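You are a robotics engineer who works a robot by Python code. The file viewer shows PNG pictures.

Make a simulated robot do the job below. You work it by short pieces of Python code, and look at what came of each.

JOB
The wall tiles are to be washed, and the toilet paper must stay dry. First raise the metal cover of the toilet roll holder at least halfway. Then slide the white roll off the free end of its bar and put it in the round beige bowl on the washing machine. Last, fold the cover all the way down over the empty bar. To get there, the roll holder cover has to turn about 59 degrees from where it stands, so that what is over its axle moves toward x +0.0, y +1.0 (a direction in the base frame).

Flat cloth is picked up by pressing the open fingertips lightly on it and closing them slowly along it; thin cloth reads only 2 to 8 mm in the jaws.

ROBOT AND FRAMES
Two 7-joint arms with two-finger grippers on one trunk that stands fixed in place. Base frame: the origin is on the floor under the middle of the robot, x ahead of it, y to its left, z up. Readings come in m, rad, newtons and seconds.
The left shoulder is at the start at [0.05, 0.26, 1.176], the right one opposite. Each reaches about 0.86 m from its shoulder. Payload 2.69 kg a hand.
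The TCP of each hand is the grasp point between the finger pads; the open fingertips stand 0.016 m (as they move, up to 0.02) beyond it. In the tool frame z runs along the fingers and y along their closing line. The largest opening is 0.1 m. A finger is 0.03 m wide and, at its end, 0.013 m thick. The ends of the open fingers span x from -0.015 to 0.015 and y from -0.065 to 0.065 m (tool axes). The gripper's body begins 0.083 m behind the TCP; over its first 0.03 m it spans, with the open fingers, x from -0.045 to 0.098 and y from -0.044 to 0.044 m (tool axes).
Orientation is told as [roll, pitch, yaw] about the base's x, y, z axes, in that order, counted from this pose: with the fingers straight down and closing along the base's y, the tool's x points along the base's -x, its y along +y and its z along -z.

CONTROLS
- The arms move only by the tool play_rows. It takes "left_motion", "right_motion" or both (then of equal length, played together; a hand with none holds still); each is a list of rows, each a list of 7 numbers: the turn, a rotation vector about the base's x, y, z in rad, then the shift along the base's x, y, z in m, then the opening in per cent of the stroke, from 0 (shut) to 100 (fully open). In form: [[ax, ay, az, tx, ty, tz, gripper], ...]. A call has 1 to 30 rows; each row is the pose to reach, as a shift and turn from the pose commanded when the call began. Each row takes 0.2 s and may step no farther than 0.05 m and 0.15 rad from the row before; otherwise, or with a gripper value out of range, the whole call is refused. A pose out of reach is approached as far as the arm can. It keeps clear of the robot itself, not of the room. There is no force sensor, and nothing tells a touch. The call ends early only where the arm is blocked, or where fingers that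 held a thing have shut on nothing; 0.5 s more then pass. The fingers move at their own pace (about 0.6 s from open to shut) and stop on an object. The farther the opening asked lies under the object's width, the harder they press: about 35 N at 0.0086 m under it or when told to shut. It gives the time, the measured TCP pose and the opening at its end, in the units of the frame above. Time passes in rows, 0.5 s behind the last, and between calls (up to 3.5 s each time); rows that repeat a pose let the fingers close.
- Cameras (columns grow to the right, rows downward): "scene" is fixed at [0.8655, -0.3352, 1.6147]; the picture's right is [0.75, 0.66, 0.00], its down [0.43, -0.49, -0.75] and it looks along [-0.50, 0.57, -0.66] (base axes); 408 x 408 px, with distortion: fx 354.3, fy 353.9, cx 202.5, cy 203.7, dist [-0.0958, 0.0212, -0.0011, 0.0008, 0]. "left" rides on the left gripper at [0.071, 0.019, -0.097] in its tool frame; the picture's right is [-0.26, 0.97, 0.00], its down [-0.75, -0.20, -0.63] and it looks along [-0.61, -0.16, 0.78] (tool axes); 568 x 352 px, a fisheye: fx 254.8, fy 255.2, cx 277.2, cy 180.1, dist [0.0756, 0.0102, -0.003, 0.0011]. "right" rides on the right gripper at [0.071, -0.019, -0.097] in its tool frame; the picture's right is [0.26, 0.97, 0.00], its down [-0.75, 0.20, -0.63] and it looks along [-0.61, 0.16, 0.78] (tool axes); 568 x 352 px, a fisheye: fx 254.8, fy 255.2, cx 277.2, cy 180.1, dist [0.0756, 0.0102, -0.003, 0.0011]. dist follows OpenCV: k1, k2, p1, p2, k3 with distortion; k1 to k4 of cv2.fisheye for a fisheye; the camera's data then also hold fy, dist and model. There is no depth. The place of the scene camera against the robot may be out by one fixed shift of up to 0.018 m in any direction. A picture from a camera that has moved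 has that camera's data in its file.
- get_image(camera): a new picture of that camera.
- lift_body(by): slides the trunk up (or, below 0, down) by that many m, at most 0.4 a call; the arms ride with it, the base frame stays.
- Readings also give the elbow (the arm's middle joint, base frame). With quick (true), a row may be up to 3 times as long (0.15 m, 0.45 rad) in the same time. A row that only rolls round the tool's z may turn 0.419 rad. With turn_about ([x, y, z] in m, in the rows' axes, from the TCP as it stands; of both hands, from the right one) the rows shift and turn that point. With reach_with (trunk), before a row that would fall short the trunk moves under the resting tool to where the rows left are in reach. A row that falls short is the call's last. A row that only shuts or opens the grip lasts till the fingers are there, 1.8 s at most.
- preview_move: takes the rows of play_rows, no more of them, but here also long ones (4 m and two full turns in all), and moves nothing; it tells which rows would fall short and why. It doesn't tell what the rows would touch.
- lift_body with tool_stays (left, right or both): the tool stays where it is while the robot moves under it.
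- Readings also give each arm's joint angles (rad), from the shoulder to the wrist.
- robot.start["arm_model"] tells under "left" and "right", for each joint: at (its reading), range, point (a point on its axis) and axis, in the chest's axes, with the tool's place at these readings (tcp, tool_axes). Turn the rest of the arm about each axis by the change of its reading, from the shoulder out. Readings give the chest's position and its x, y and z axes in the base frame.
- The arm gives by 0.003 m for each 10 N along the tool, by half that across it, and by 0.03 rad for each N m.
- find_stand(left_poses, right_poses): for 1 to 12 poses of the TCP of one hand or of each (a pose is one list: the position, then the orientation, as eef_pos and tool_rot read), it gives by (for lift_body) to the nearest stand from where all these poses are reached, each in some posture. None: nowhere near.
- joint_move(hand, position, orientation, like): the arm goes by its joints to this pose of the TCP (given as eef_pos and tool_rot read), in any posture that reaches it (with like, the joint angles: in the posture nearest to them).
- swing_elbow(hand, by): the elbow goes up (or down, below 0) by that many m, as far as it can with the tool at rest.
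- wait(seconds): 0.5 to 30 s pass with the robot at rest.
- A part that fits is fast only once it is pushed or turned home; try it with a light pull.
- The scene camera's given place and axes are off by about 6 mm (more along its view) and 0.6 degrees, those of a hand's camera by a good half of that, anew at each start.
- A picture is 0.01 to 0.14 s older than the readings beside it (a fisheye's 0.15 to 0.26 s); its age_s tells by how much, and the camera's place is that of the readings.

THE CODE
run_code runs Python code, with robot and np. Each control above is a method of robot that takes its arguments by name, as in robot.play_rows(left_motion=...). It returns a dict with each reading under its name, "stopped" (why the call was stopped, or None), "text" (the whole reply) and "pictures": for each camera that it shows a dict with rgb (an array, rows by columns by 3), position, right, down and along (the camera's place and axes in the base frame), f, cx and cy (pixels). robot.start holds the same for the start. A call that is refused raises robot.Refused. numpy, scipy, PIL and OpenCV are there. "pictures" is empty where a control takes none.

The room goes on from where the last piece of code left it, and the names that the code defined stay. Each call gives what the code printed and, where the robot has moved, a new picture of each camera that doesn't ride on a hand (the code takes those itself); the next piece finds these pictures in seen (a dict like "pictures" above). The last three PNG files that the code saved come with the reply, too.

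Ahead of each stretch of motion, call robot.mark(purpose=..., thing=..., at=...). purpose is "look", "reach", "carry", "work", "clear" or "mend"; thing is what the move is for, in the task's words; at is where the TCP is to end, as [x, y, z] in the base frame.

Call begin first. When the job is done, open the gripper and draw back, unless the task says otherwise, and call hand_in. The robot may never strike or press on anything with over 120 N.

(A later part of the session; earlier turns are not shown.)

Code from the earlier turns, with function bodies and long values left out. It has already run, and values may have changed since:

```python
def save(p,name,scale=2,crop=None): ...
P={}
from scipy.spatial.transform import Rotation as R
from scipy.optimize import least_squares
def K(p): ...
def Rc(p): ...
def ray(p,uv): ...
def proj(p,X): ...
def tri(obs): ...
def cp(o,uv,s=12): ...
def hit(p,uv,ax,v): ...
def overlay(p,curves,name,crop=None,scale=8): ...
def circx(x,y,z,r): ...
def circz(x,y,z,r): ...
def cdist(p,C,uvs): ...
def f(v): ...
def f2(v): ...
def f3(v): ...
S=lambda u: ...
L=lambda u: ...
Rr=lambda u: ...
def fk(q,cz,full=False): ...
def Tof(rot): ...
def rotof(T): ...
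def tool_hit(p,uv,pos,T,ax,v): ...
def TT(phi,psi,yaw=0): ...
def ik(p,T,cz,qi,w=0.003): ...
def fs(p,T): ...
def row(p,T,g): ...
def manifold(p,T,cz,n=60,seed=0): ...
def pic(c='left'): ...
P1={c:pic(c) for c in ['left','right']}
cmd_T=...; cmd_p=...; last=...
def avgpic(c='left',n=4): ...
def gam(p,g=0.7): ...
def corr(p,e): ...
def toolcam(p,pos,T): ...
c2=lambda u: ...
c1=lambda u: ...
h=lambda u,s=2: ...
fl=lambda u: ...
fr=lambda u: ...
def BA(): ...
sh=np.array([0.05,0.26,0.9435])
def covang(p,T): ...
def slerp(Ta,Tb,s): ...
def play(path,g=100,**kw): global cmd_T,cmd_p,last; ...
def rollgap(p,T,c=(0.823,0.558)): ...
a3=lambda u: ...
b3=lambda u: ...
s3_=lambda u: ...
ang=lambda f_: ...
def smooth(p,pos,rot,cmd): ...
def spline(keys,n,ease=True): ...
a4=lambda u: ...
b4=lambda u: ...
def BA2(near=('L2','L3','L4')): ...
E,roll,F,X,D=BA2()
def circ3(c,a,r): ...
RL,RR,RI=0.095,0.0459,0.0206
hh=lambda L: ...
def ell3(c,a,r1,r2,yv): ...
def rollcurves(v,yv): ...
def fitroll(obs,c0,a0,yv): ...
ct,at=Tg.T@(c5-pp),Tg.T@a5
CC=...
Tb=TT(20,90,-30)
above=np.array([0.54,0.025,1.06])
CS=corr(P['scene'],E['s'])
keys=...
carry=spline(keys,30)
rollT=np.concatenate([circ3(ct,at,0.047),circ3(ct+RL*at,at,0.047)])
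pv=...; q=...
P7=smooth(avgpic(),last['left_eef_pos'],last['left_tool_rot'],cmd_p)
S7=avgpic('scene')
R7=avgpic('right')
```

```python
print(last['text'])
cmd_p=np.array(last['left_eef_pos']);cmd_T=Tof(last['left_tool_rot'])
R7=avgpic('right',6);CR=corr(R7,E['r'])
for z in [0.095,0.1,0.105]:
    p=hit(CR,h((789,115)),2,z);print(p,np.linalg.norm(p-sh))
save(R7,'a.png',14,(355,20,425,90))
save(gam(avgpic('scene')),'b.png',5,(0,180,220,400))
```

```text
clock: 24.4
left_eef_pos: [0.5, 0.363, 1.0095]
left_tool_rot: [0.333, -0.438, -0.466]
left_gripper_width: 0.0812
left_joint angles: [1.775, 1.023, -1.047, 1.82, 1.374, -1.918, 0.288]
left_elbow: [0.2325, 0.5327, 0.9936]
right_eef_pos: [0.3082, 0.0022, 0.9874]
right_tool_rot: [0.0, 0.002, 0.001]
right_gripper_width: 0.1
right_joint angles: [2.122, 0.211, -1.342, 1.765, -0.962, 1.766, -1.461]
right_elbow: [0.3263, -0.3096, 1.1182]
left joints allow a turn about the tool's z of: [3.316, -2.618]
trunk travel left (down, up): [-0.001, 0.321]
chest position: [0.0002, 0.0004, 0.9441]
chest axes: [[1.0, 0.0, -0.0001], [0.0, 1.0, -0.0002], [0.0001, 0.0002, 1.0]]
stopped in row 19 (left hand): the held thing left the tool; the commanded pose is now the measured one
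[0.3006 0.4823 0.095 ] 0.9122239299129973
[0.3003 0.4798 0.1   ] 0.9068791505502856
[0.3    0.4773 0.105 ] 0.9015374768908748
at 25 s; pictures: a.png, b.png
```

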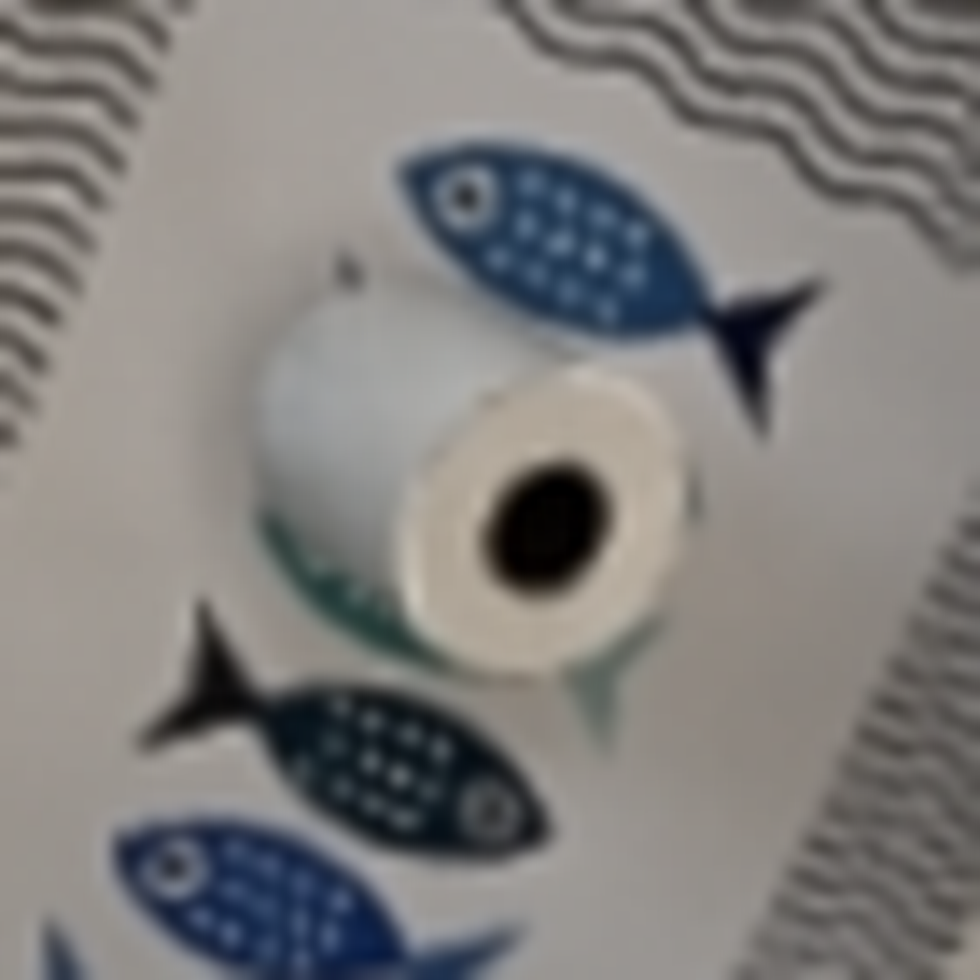

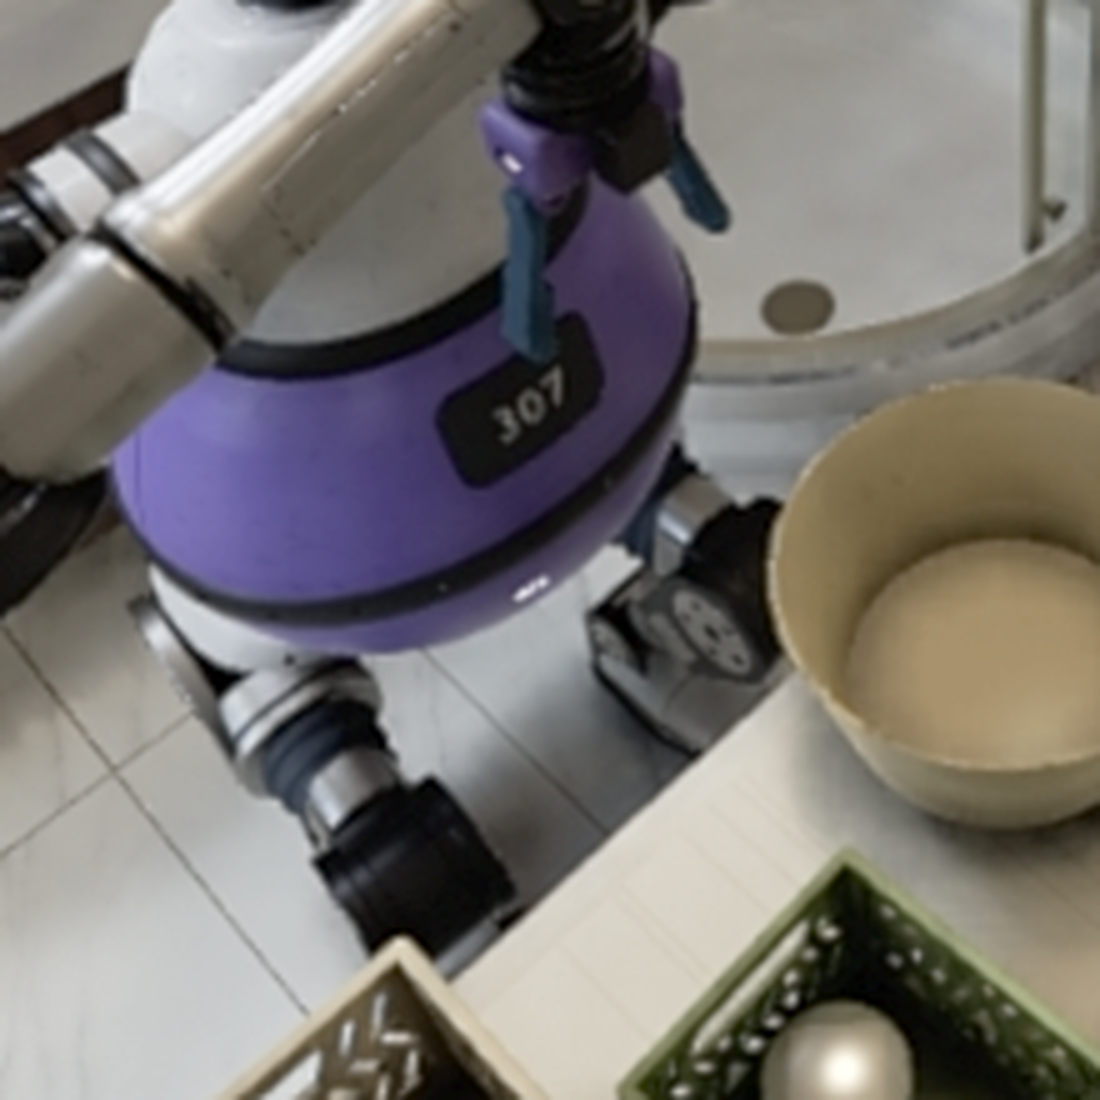

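```python
save(P['left'],'a.png',10,(265,0,395,115));save(P1['left'],'b.png',10,(265,0,405,135));save(P['right'],'c.png',10,(300,0,440,120))
o7=(355,20);c7=lambda u:cp(o7,u,14)
top=[c7(u) for u in [(400,545),(430,455),(500,390),(590,365),(660,400),(693,490),(665,590),(600,655),(520,678),(435,640)]]
hole=[c7(u) for u in [(482,545),(510,482),(570,460),(612,510),(585,575),(525,598)]]
low=[c7(u) for u in [(255,420),(285,330),(370,282),(270,500),(320,560)]]
def f(v):
    x,y,z=v;return cdist(CR,circz(x,y,z,RR),top)+cdist(CR,circz(x,y,z,RI),hole)+cdist(CR,circz(x,y,z-RL,RR),low)
s=least_squares(f,[0.3,0.48,0.1],x_scale=0.01);print(s.x,np.round(s.fun,1))
def Tdir(z,yhint):
    z=np.array(z,float);z/=np.linalg.norm(z);y=np.array(yhint,float);y-=z*(y@z);y/=np.linalg.norm(y);return np.c_[np.cross(y,z),y,z]
tgt=np.array([0.275,0.458,0.1]);d=(tgt-sh)/np.linalg.norm(tgt-sh);Td=Tdir(d,[0.75,0.66,0])
for L_ in [0.83,0.845,0.85,0.855,0.86,0.87,0.88,0.9,0.92]:
    print(L_,sh+L_*d,robot.preview_move(left_motion=[row([0.36,0.45,0.65],slerp(cmd_T,Td,0.5),80),row(sh+0.7*d,Td,80),row(sh+L_*d,Td,80)])['text'])
```

```text
[0.2983 0.4609 0.1312] [1.  1.7 1.7 0.5 0.  0.3 0.6 0.6 0.4 0.5 0.5 1.3 0.7 0.1 0.  0.3 1.3 2.2
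 1.4 0.4 0.4]
0.83 [0.2586 0.4436 0.1614] every row is in reach
0.845 [0.2624 0.4469 0.1473] every row is in reach
0.85 [0.2636 0.448  0.1426] every row is in reach
0.855 [0.2649 0.4491 0.1378] every row is in reach
0.86 [0.2662 0.4502 0.1331] every row is in reach
0.87 [0.2687 0.4524 0.1237] left hand would fall short: row 3 (row 3: the arm is stretched; short by 0.012 m and 0.0 rad; no clear posture reaches the last pose from here; with reach_with the robot looks for a place from which the rows are in reach)
0.88 [0.2712 0.4546 0.1143] left hand would fall short: row 3 (row 3: the arm is stretched; short by 0.022 m and 0.0 rad; no clear posture reaches the last pose from here; with reach_with the robot looks for a place from which the rows are in reach)
0.9 [0.2762 0.4591 0.0954] left hand would fall short: row 3 (row 3: the arm is stretched; short by 0.04 m and 0.0 rad; no clear posture reaches the last pose from here; with reach_with the robot looks for a place from which the rows are in reach)
0.92 [0.2812 0.4635 0.0766] left hand would fall short: row 3 (row 3: the arm is stretched; short by 0.062 m and 0.0 rad; no clear posture reaches the last pose from here; with reach_with the robot looks for a place from which the rows are in reach)
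at 25 s; pictures: scene, a.png, b.png, c.png
```

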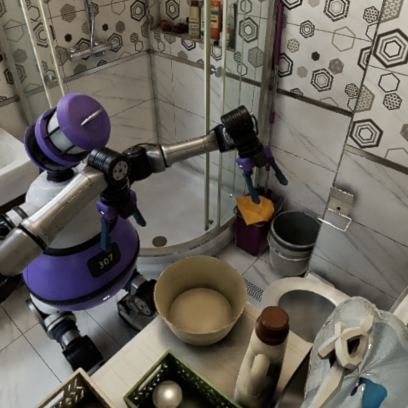

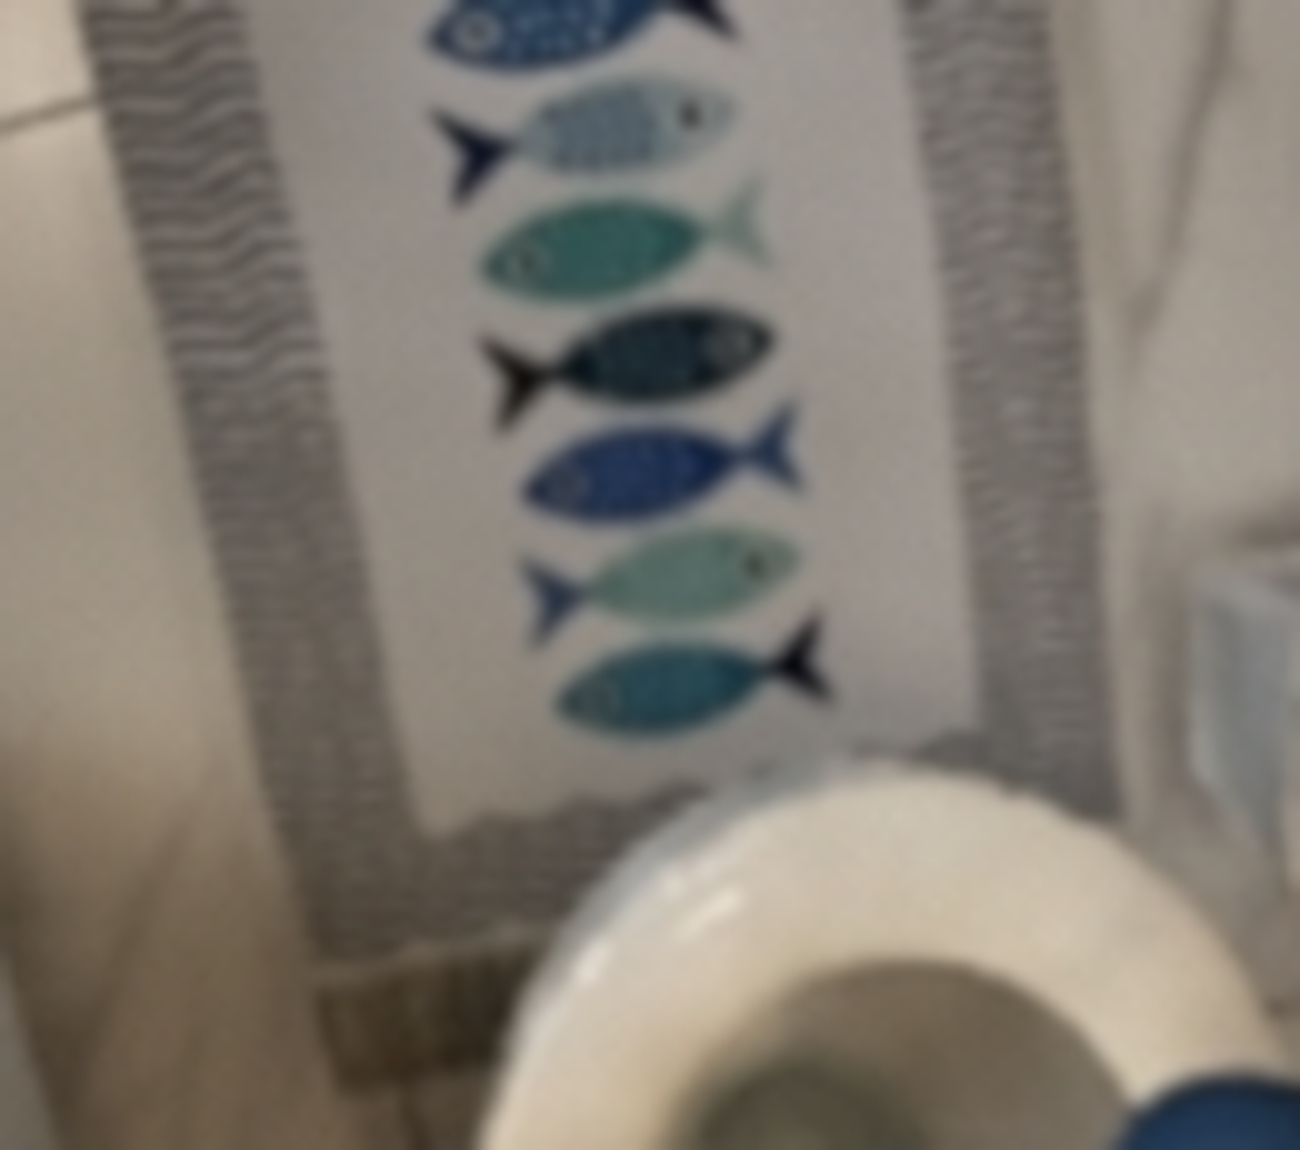

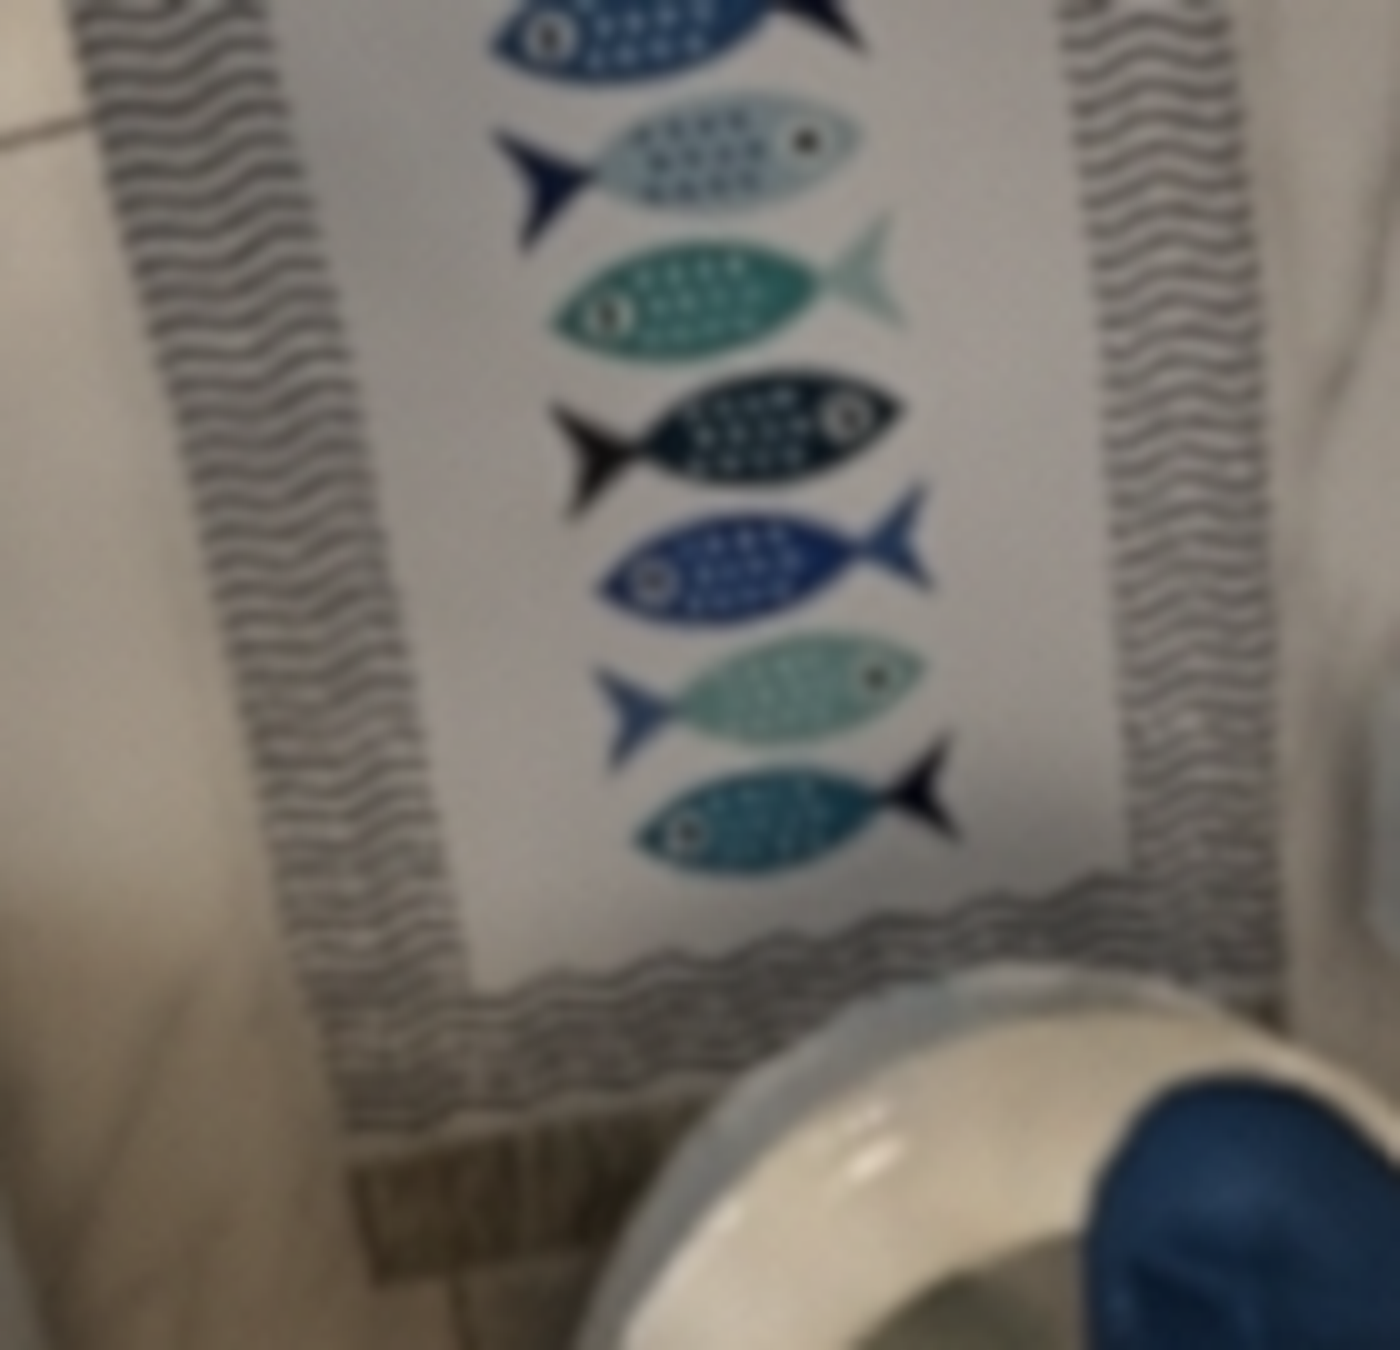

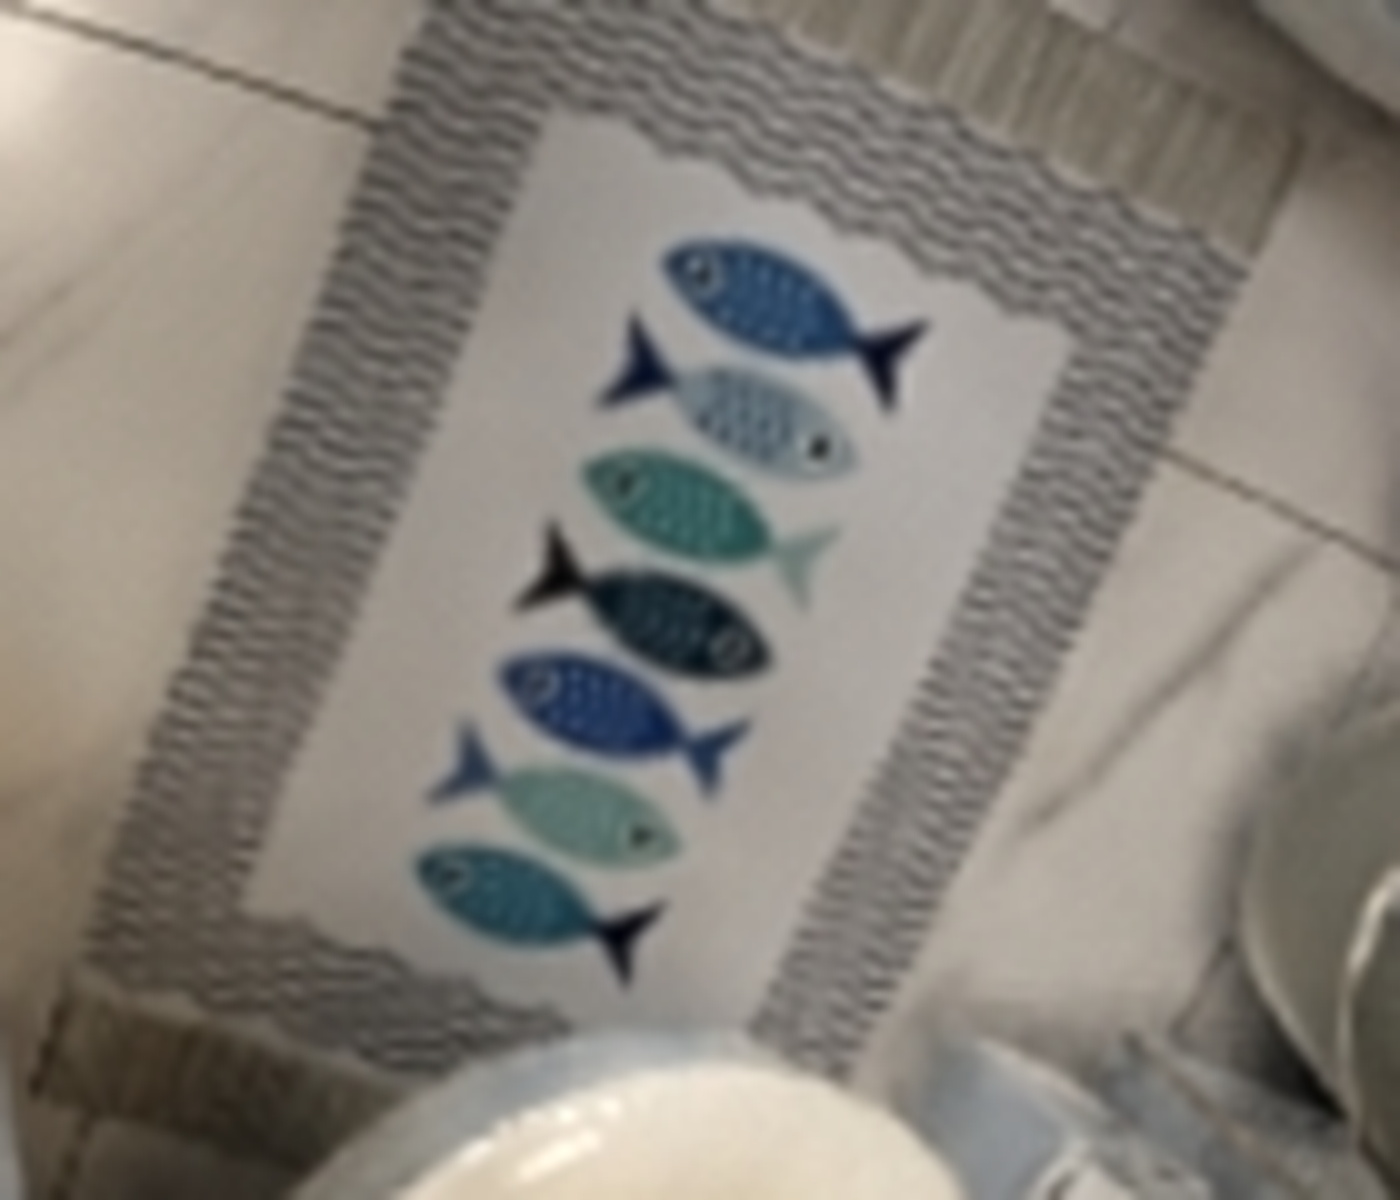

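```python
CL0,CL1,CR0=corr(P['left'],E['l']),corr(P1['left'],E['l']),corr(P['right'],E['r'])
for a,b,c,d_ in [((477,33),(548,38),(702,273),(466,197)),((690,114),(805,141),(820,447),None),((732,344),(846,415),(730,650),(489,812)),((755,564),(875,678),(640,834),None),((522,262),(607,315),(627,484),None)]:
    ob=[(CL0,cp((265,0),a,10)),(CL1,cp((265,0),b,10)),(CR0,cp((300,0),c,10))]
    if d_:ob.append((CR,c7(d_)))
    print(tri(ob))
for zt in [0.097,0.11]:
    s=least_squares(lambda v:f([v[0],v[1],zt]),[0.3,0.48],x_scale=0.01);print(zt,s.x,np.round(s.fun,1))
x,y=s.x
overlay(CR,[(circz(x,y,zt,RR),'red'),(circz(x,y,zt,RI),'red'),(circz(x,y,zt-RL,RR),'lime')],'a.png',(355,20,425,90),14)
```

```text
(array([ 0.2263,  0.4624, -0.0069]), [array([-0. , -0.2]), array([0.1, 0.4]), array([ 0.1, -0.2]), array([-0.1,  0.1])])
(array([0.2847, 0.5532, 0.0003]), [array([ 0.1, -0. ]), array([0.1, 0.3]), array([ 0. , -0.2])])
(array([ 0.3992,  0.5545, -0.0064]), [array([-0., -0.]), array([0.3, 0.5]), array([ 0.1, -0.4]), array([-0.1,  0. ])])
(array([ 0.5105,  0.5479, -0.0021]), [array([ 0.2, -0.1]), array([-0.2,  0.1]), array([ 0. , -0.1])])
(array([0.3365, 0.46  , 0.0104]), [array([ 0.3, -0.1]), array([-0.1,  0.5]), array([ 0. , -0.4])])
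0.097 [0.3005 0.4771] [0.8 1.5 1.5 0.1 0.5 0.3 0.1 0.1 0.1 0.2 0.5 1.3 0.5 0.3 0.3 0.5 1.8 2.7
 1.9 0.8 0.1]
0.11 [0.2997 0.4709] [0.9 1.6 1.6 0.3 0.3 0.1 0.3 0.3 0.1 0.3 0.5 1.3 0.6 0.2 0.2 0.5 1.6 2.5
 1.7 0.7 0.2]
at 25 s; pictures: a.png
```

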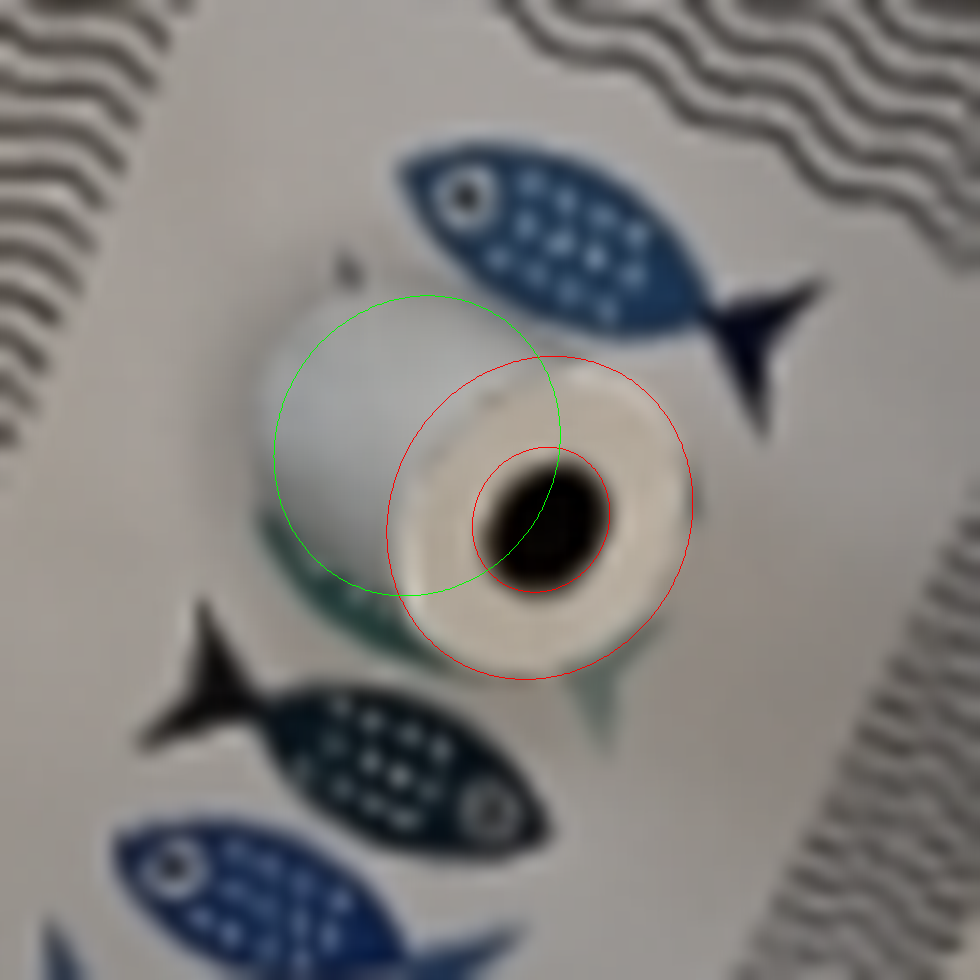

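```python
R8=avgpic('right',6);print('change',np.abs(R8['rgb'][20:90,355:425].astype(float)-R7['rgb'][20:90,355:425]).max())
def f(v):
    x,y,ax,ay=v;a=np.array([ax,ay,1]);a/=np.linalg.norm(a);b=np.array([x,y,0.004+RR*np.hypot(a[0],a[1])]);t=b+RL*a
    return cdist(CR,circ3(t,a,RR),top)+cdist(CR,circ3(t,a,RI-0.001),hole)+cdist(CR,circ3(b,a,RR),low[:4])
s=least_squares(f,[0.3,0.47,0,0.05],x_scale=0.01);print('tilt',s.x,np.round(s.fun,1))
def f(v):
    x,y,s1,th,L_=v;a=np.array([0,0,1.]);b=np.array([x,y,0.004]);t=b+L_*a;yv=np.array([np.cos(th),np.sin(th),0])
    return cdist(CR,ell3(t,a,RR*s1,RR*1.02,yv),top)+cdist(CR,ell3(t,a,(RI-.001)*s1,RI-.001,yv),hole)+cdist(CR,ell3(b,a,RR*s1,RR*1.02,yv),low[:4])
s=least_squares(f,[0.3,0.47,0.9,1.5,0.1],x_scale=[.01,.01,.05,.3,.01]);print('oval',s.x,np.round(s.fun,1))
save(gam(P['right']),'a.png',6,(0,110,260,345));save(gam(P['left']),'b.png',6,(50,190,290,352));save(gam(P['scene']),'c.png',4,(20,280,408,408))
```

```text
change 4.0
tilt [0.2947 0.4611 0.0641 0.1591] [0.2 0.1 0.1 0.3 0.3 0.2 0.2 0.1 0.  0.1 0.3 0.  0.  0.2 0.3 0.5 0.1 0.6
 0.3 0.1]
oval [0.2986 0.4626 0.8887 1.462  0.1281] [0.2 0.1 0.5 0.4 0.3 0.  0.  0.3 0.6 0.5 0.4 0.1 0.3 0.1 0.2 0.4 0.1 0.8
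 0.1 0.8]
at 25 s; pictures: a.png, b.png, c.png
```

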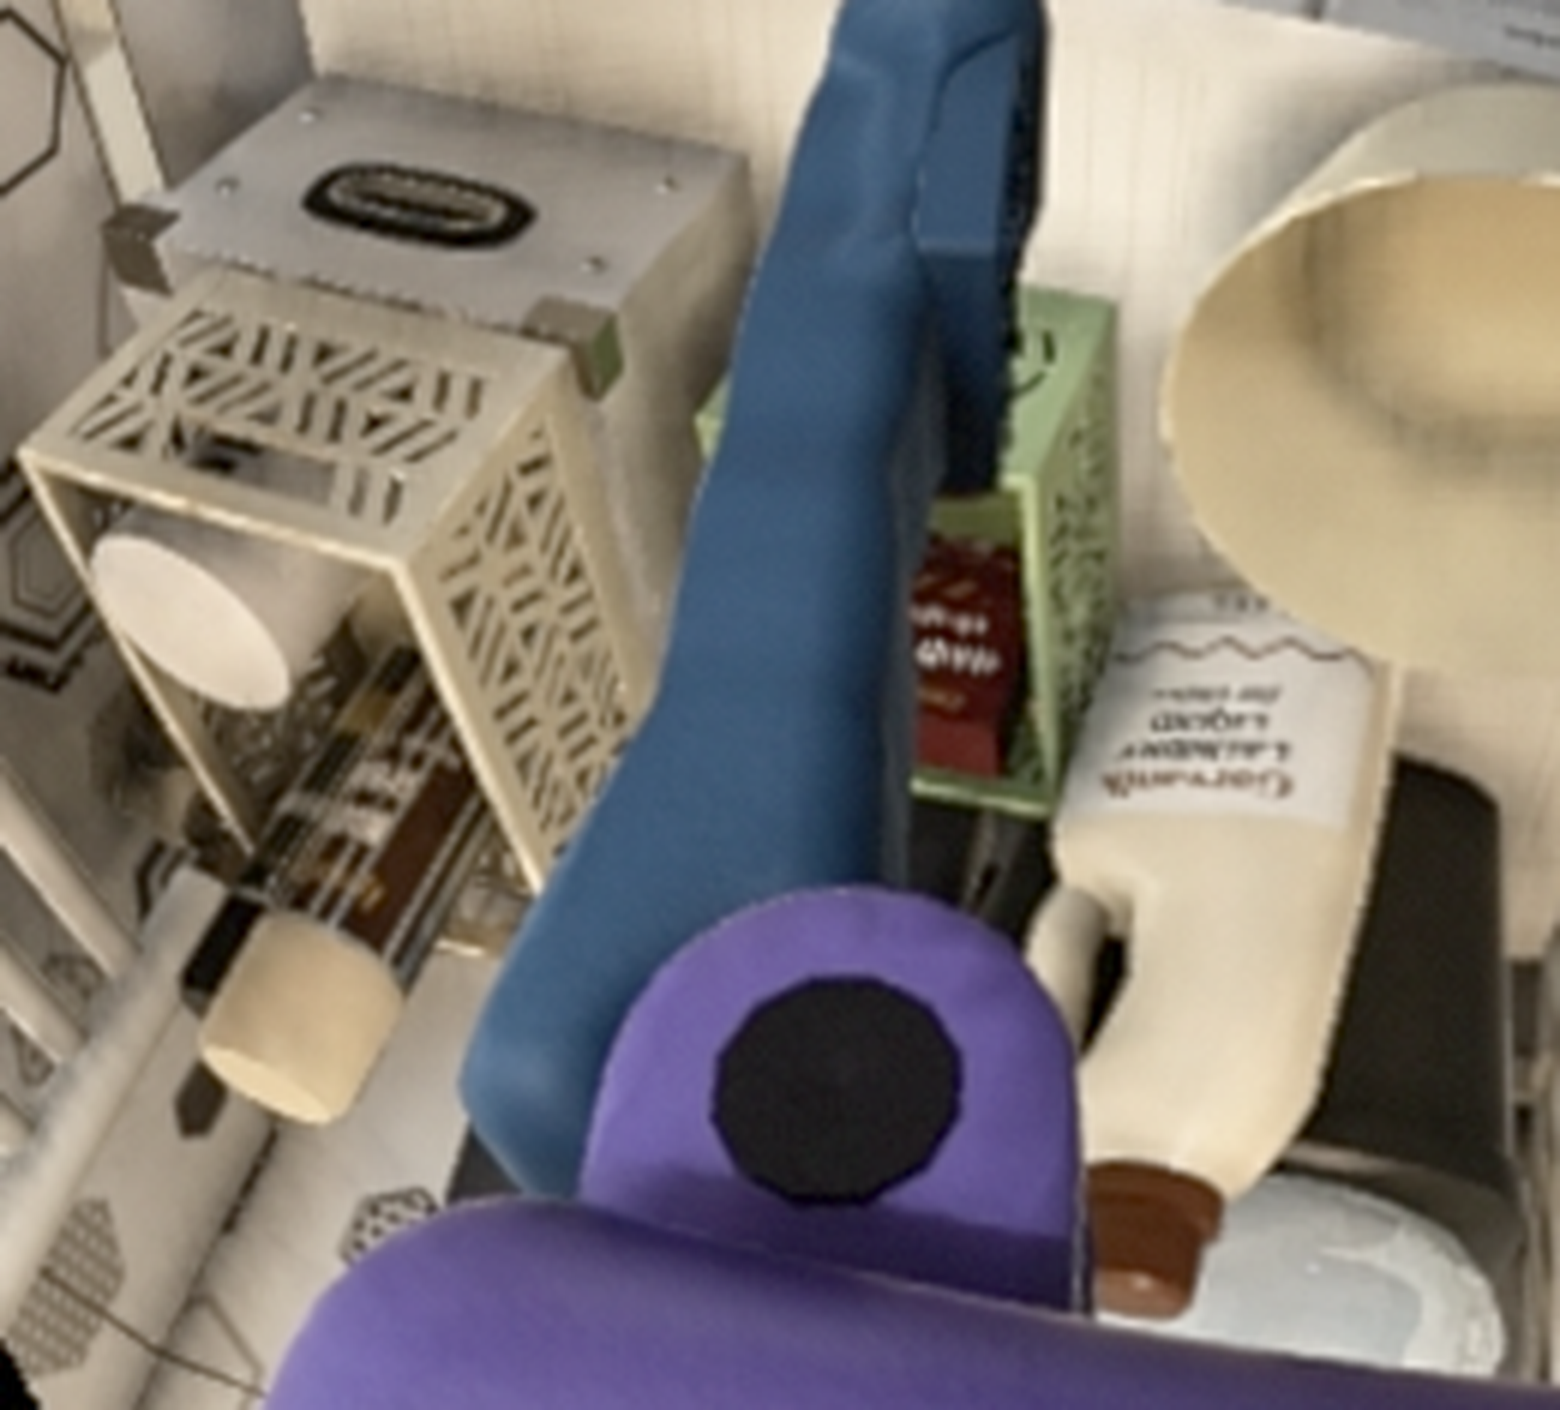

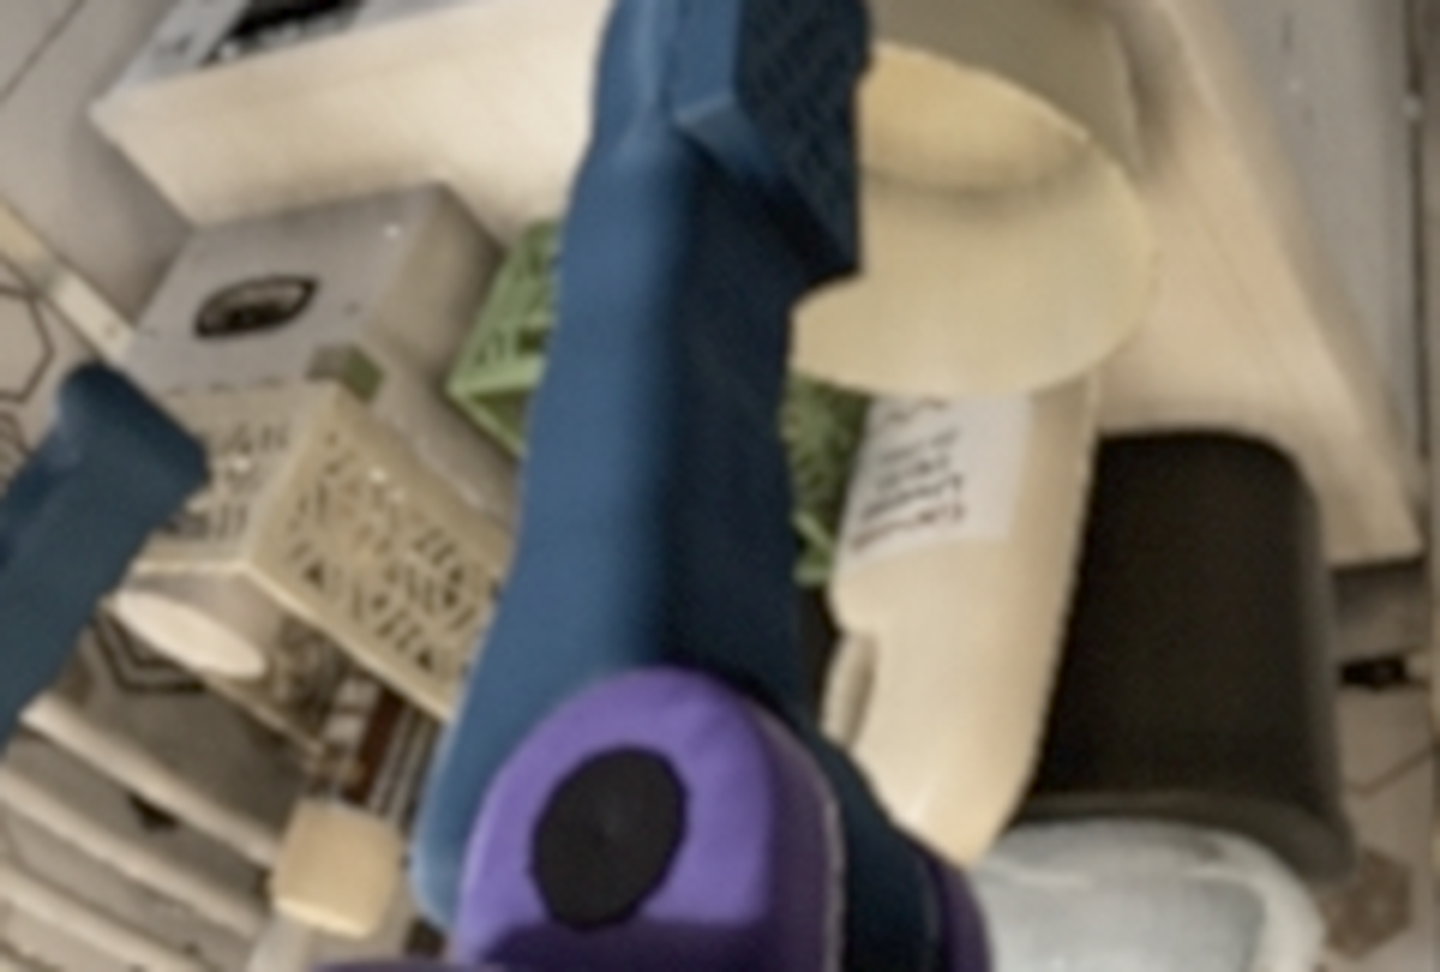

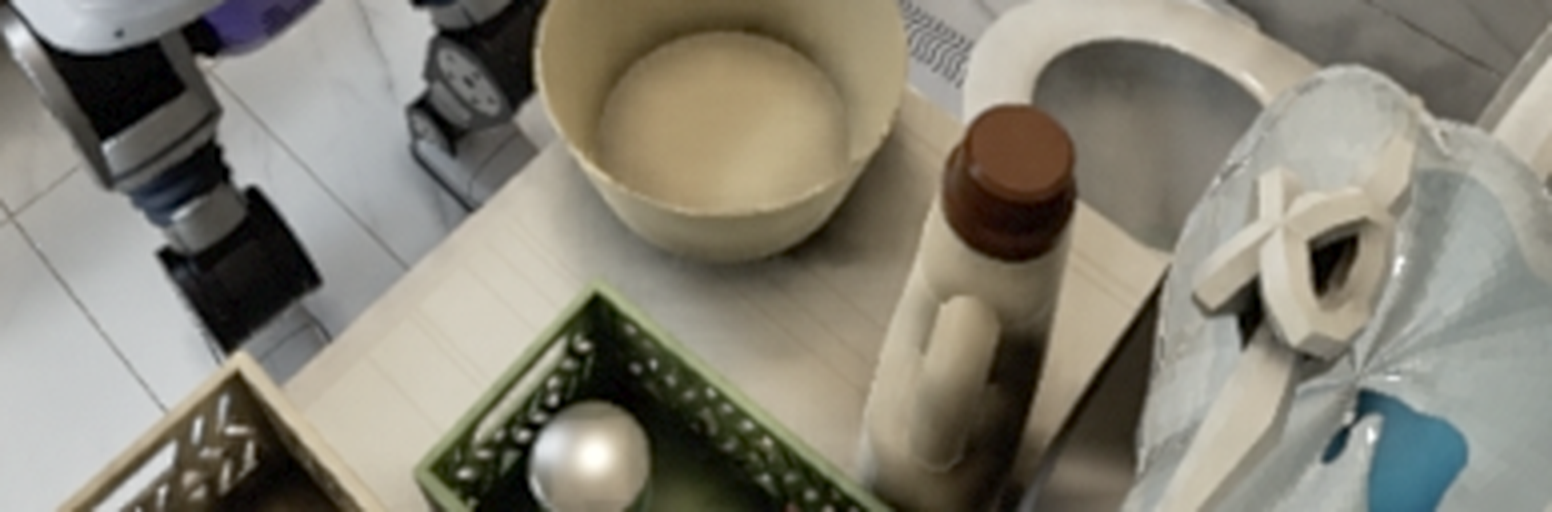

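```python
robot.mark(purpose="mend",thing="white toilet roll, fallen on the mat",at=cmd_p.tolist())
r=robot.wait(seconds=1.5)
R9=avgpic('right',6);save(R9,'a.png',14,(355,20,425,90));save(R9,'b.png',2)
```

```text
at 26 s; pictures: scene, a.png, b.png
```

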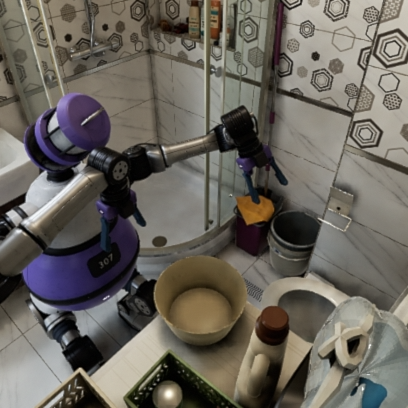

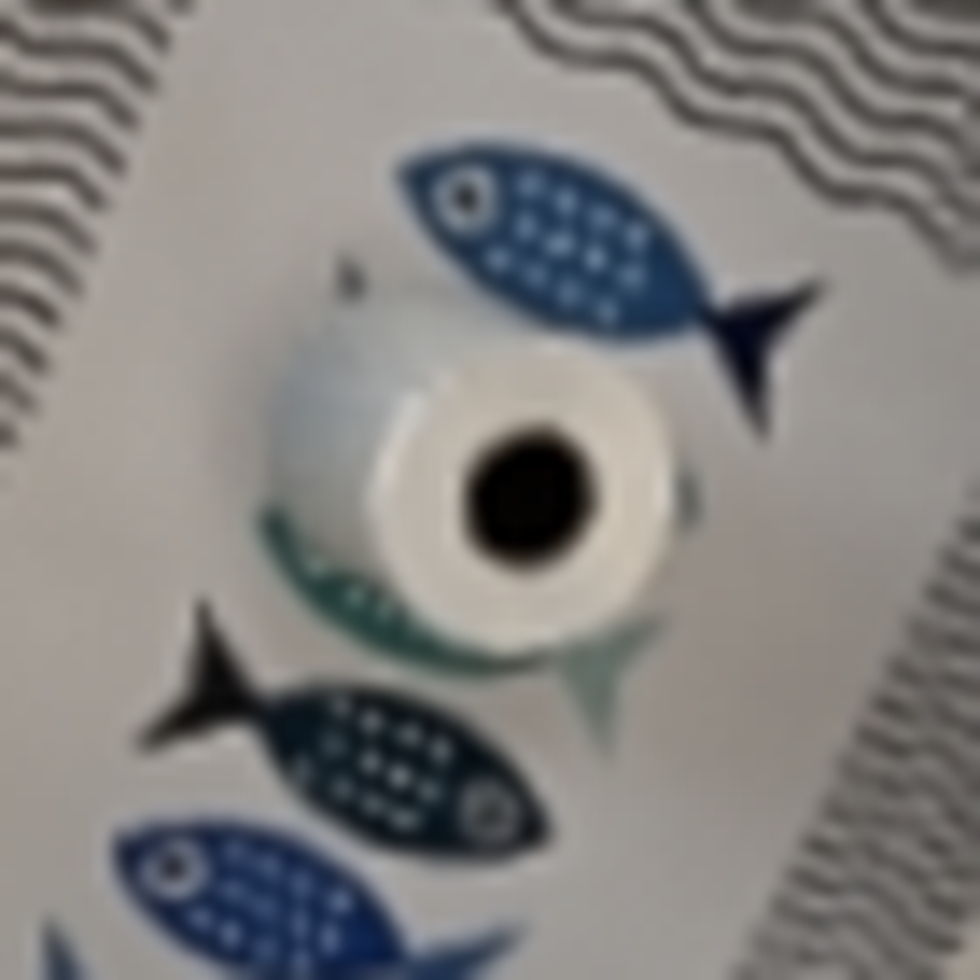

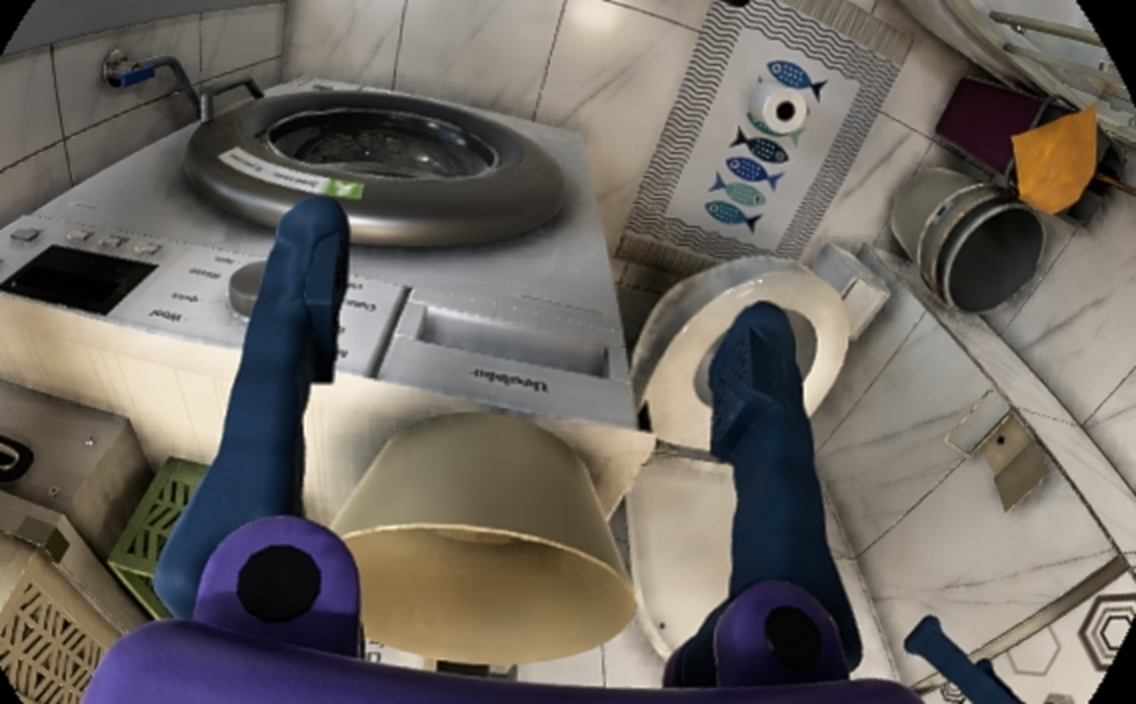

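```python
CR=corr(R9,E['r'])
top=[c7(u) for u in [(365,495),(400,405),(470,352),(560,340),(640,380),(680,470),(660,570),(590,637),(510,655),(410,605)]]
hole=[c7(u) for u in [(463,505),(490,445),(545,425),(595,485),(572,548),(520,570)]]
def f(v):
    x,y,z=v;return cdist(CR,circz(x,y,z,RR),top)+cdist(CR,circz(x,y,z,RI),hole)
sh=np.array([0.0502,0.2604,0.9438])
for zt in [0.095,0.1,0.105]:
    s=least_squares(lambda v:f([v[0],v[1],zt]),[0.3,0.48],x_scale=0.01);rho=np.linalg.norm(s.x-sh[:2]);print(zt,s.x,np.abs(s.fun).max().round(2),'rho',rho,'near edge',np.hypot(rho-RR,sh[2]-zt),'hole near edge',np.hypot(rho-RI,sh[2]-zt))
for nm,u in [('mat corner',(1300,135)),('mat edge',(375,130)),('mat edge',(430,0)),('mat corner',(35,1090))]:print(nm,hit(CR0,cp((300,0),u,10),2,0.003))
print('foot',tri([(CL0,h((452,21))),(CL1,h((436,37)))]),hit(CL1,h((505,8)),2,0.02),hit(CL1,h((436,37)),2,0.02))
print('green rim corner',tri([(CS,cp((20,280),(600,283),4)),(CR0,cp((0,110),(1025,480),6))]))
print('green rim corner2',tri([(CS,cp((20,280),(415,470),4)),(CR0,cp((0,110),(697,415),6)),(CL0,cp((50,190),(447,382),6))]))
print('beige corner',tri([(CS,cp((20,280),(242,353),4)),(CR0,cp((0,110),(400,562),6)),(CL0,cp((50,190),(245,568),6))]))
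print('white cap',tri([(CR0,cp((0,110),(192,622),6)),(CL0,cp((50,190),(188,632),6))]))
print('beige cap',tri([(CR0,cp((0,110),(268,1082),6)),(CL0,cp((50,190),(320,918),6))]))
for z in [0.92,0.95,0.98,1.0]:print('silver',hit(CS,cp((20,280),(590,462),4),2,z))
```

```text
0.095 [0.2964 0.4715] 0.73 rho 0.32430897302546324 near edge 0.8932933427833732 hole near edge 0.9014990739297415
0.1 [0.2961 0.4691] 0.68 rho 0.3225166607939595 near edge 0.8879837932241784 hole near edge 0.896187541792997
0.105 [0.2959 0.4666] 0.62 rho 0.3207351575101041 near edge 0.8826776330029008 hole near edge 0.8908796511165888
mat corner [0.0381 0.7296 0.003 ]
mat edge [0.2191 0.2802 0.003 ]
mat edge [0.1526 0.2844 0.003 ]
mat corner [0.7489 0.2786 0.003 ]
foot (array([0.1635, 0.0934, 0.146 ]), [array([1.8, 1.8]), array([-2.2, -2.3])]) [0.1615 0.2135 0.02  ] [0.1732 0.0703 0.02  ]
green rim corner (array([ 0.6039, -0.1338,  0.9543]), [array([ 0.3, -0.1]), array([-0.3, -0.2])])
green rim corner2 (array([ 0.6049, -0.2535,  0.9545]), [array([-0. , -0.2]), array([-0.4, -0.9]), array([0.5, 0.5])])
beige corner (array([ 0.5682, -0.285 ,  1.0741]), [array([ 0.7, -0.3]), array([-1.1, -0.2]), array([ 0.3, -0.2])])
white cap (array([ 0.613 , -0.373 ,  1.0827]), [array([ 0.1, -0.5]), array([0.1, 0.3])])
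beige cap (array([ 0.7066, -0.3251,  1.1786]), [array([-0. ,  0.1]), array([ 0. , -0.1])])
silver [ 0.6503 -0.1912  0.92  ]
silver [ 0.6595 -0.1975  0.95  ]
silver [ 0.6687 -0.2038  0.98  ]
silver [ 0.6748 -0.208   1.    ]
at 26 s; pictures: none, as the robot has not moved
```

```python
for c in [(0.15,0.36),(0.12,0.38),(0.17,0.37),(0.19,0.39),(0.13,0.34)]:
    c=np.array(c);u=(c-sh[:2]);rho=np.linalg.norm(u);u/=rho
    xy=c-0.033*u;z=sh[2]-np.sqrt(0.856**2-(rho-0.033)**2);p=np.r_[xy,z]
    for sg in [1,-1]:
        Td=Tdir(p-sh,sg*np.r_[u,0])
        print(c,round(rho,3),round(z,3),sg,robot.preview_move(left_motion=[row([0.36,0.45,0.65],slerp(cmd_T,Td,0.5),80),row(p+[0.06,0.06,0.2],Td,80),row(p,Td,50)])['text'][:170])
for d_ in [0,10,20,25]:
    Tq=Tdir([0.915*np.cos(np.radians(d_)),-0.4*np.cos(np.radians(d_)),-np.sin(np.radians(d_))],[0.4,0.915,0]);p=np.array([0.761,-0.054,1.105])
    print('bottle',d_,robot.preview_move(left_motion=[row(p-0.1*Tq[:,2],Tq,90),row(p,Tq,90)])['text'][:170])
S9=avgpic('scene',6);save(gam(S9),'a.png',8,(220,285,370,408));save(gam(P['right']),'b.png',8,(160,200,280,345));save(gam(P['left']),'c.png',8,(175,240,295,352))
```

```text
[0.15 0.36] 0.141 0.095 1 left hand would fall short: row 3 (row 3: the arm would meet the robot's body; short by 0.173 m and 0.0 rad; no clear posture reaches the last pose from here; with reach_
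[0.15 0.36] 0.141 0.095 -1 left hand would fall short: row 3 (row 3: the arm would meet the robot's body; short by 0.177 m and 0.0 rad; no clear posture reaches the last pose from here; with reach_
[0.12 0.38] 0.138 0.094 1 left hand would fall short: row 3 (row 3: the arm would meet the robot's body; short by 0.166 m and 0.0 rad; no clear posture reaches the last pose from here; with reach_
[0.12 0.38] 0.138 0.094 -1 left hand would fall short: row 3 (row 3: the arm would meet the robot's body; short by 0.17 m and 0.0 rad; no clear posture reaches the last pose from here; with reach_w
[0.17 0.37] 0.162 0.098 1 left hand would fall short: row 3 (row 3: the arm would meet the robot's body; short by 0.15 m and 0.0 rad; no clear posture reaches the last pose from here; with reach_w
[0.17 0.37] 0.162 0.098 -1 left hand would fall short: row 3 (row 3: the arm would meet the robot's body; short by 0.155 m and 0.0 rad; no clear posture reaches the last pose from here; with reach_
[0.19 0.39] 0.191 0.102 1 left hand would fall short: row 3 (row 3: the arm would meet the robot's body; short by 0.092 m and 0.0 rad; no clear posture reaches the last pose from here; with reach_
[0.19 0.39] 0.191 0.102 -1 left hand would fall short: row 3 (row 3: the arm would meet the robot's body; short by 0.127 m and 0.0 rad; no clear posture reaches the last pose from here; with reach_
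[0.13 0.34] 0.113 0.092 1 left hand would fall short: row 2, 3 (row 2: the arm would meet the robot's body; short by 0.029 m and 0.017 rad; no clear posture reaches the last pose from here; with r
[0.13 0.34] 0.113 0.092 -1 left hand would fall short: row 2, 3 (row 2: the arm would meet the robot's body; short by 0.028 m and 0.087 rad; no clear posture reaches the last pose from here; with r
bottle 0 every row is in reach
bottle 10 every row is in reach
bottle 20 every row is in reach
bottle 25 every row is in reach
at 26 s; pictures: scene, a.png, b.png, c.png
```

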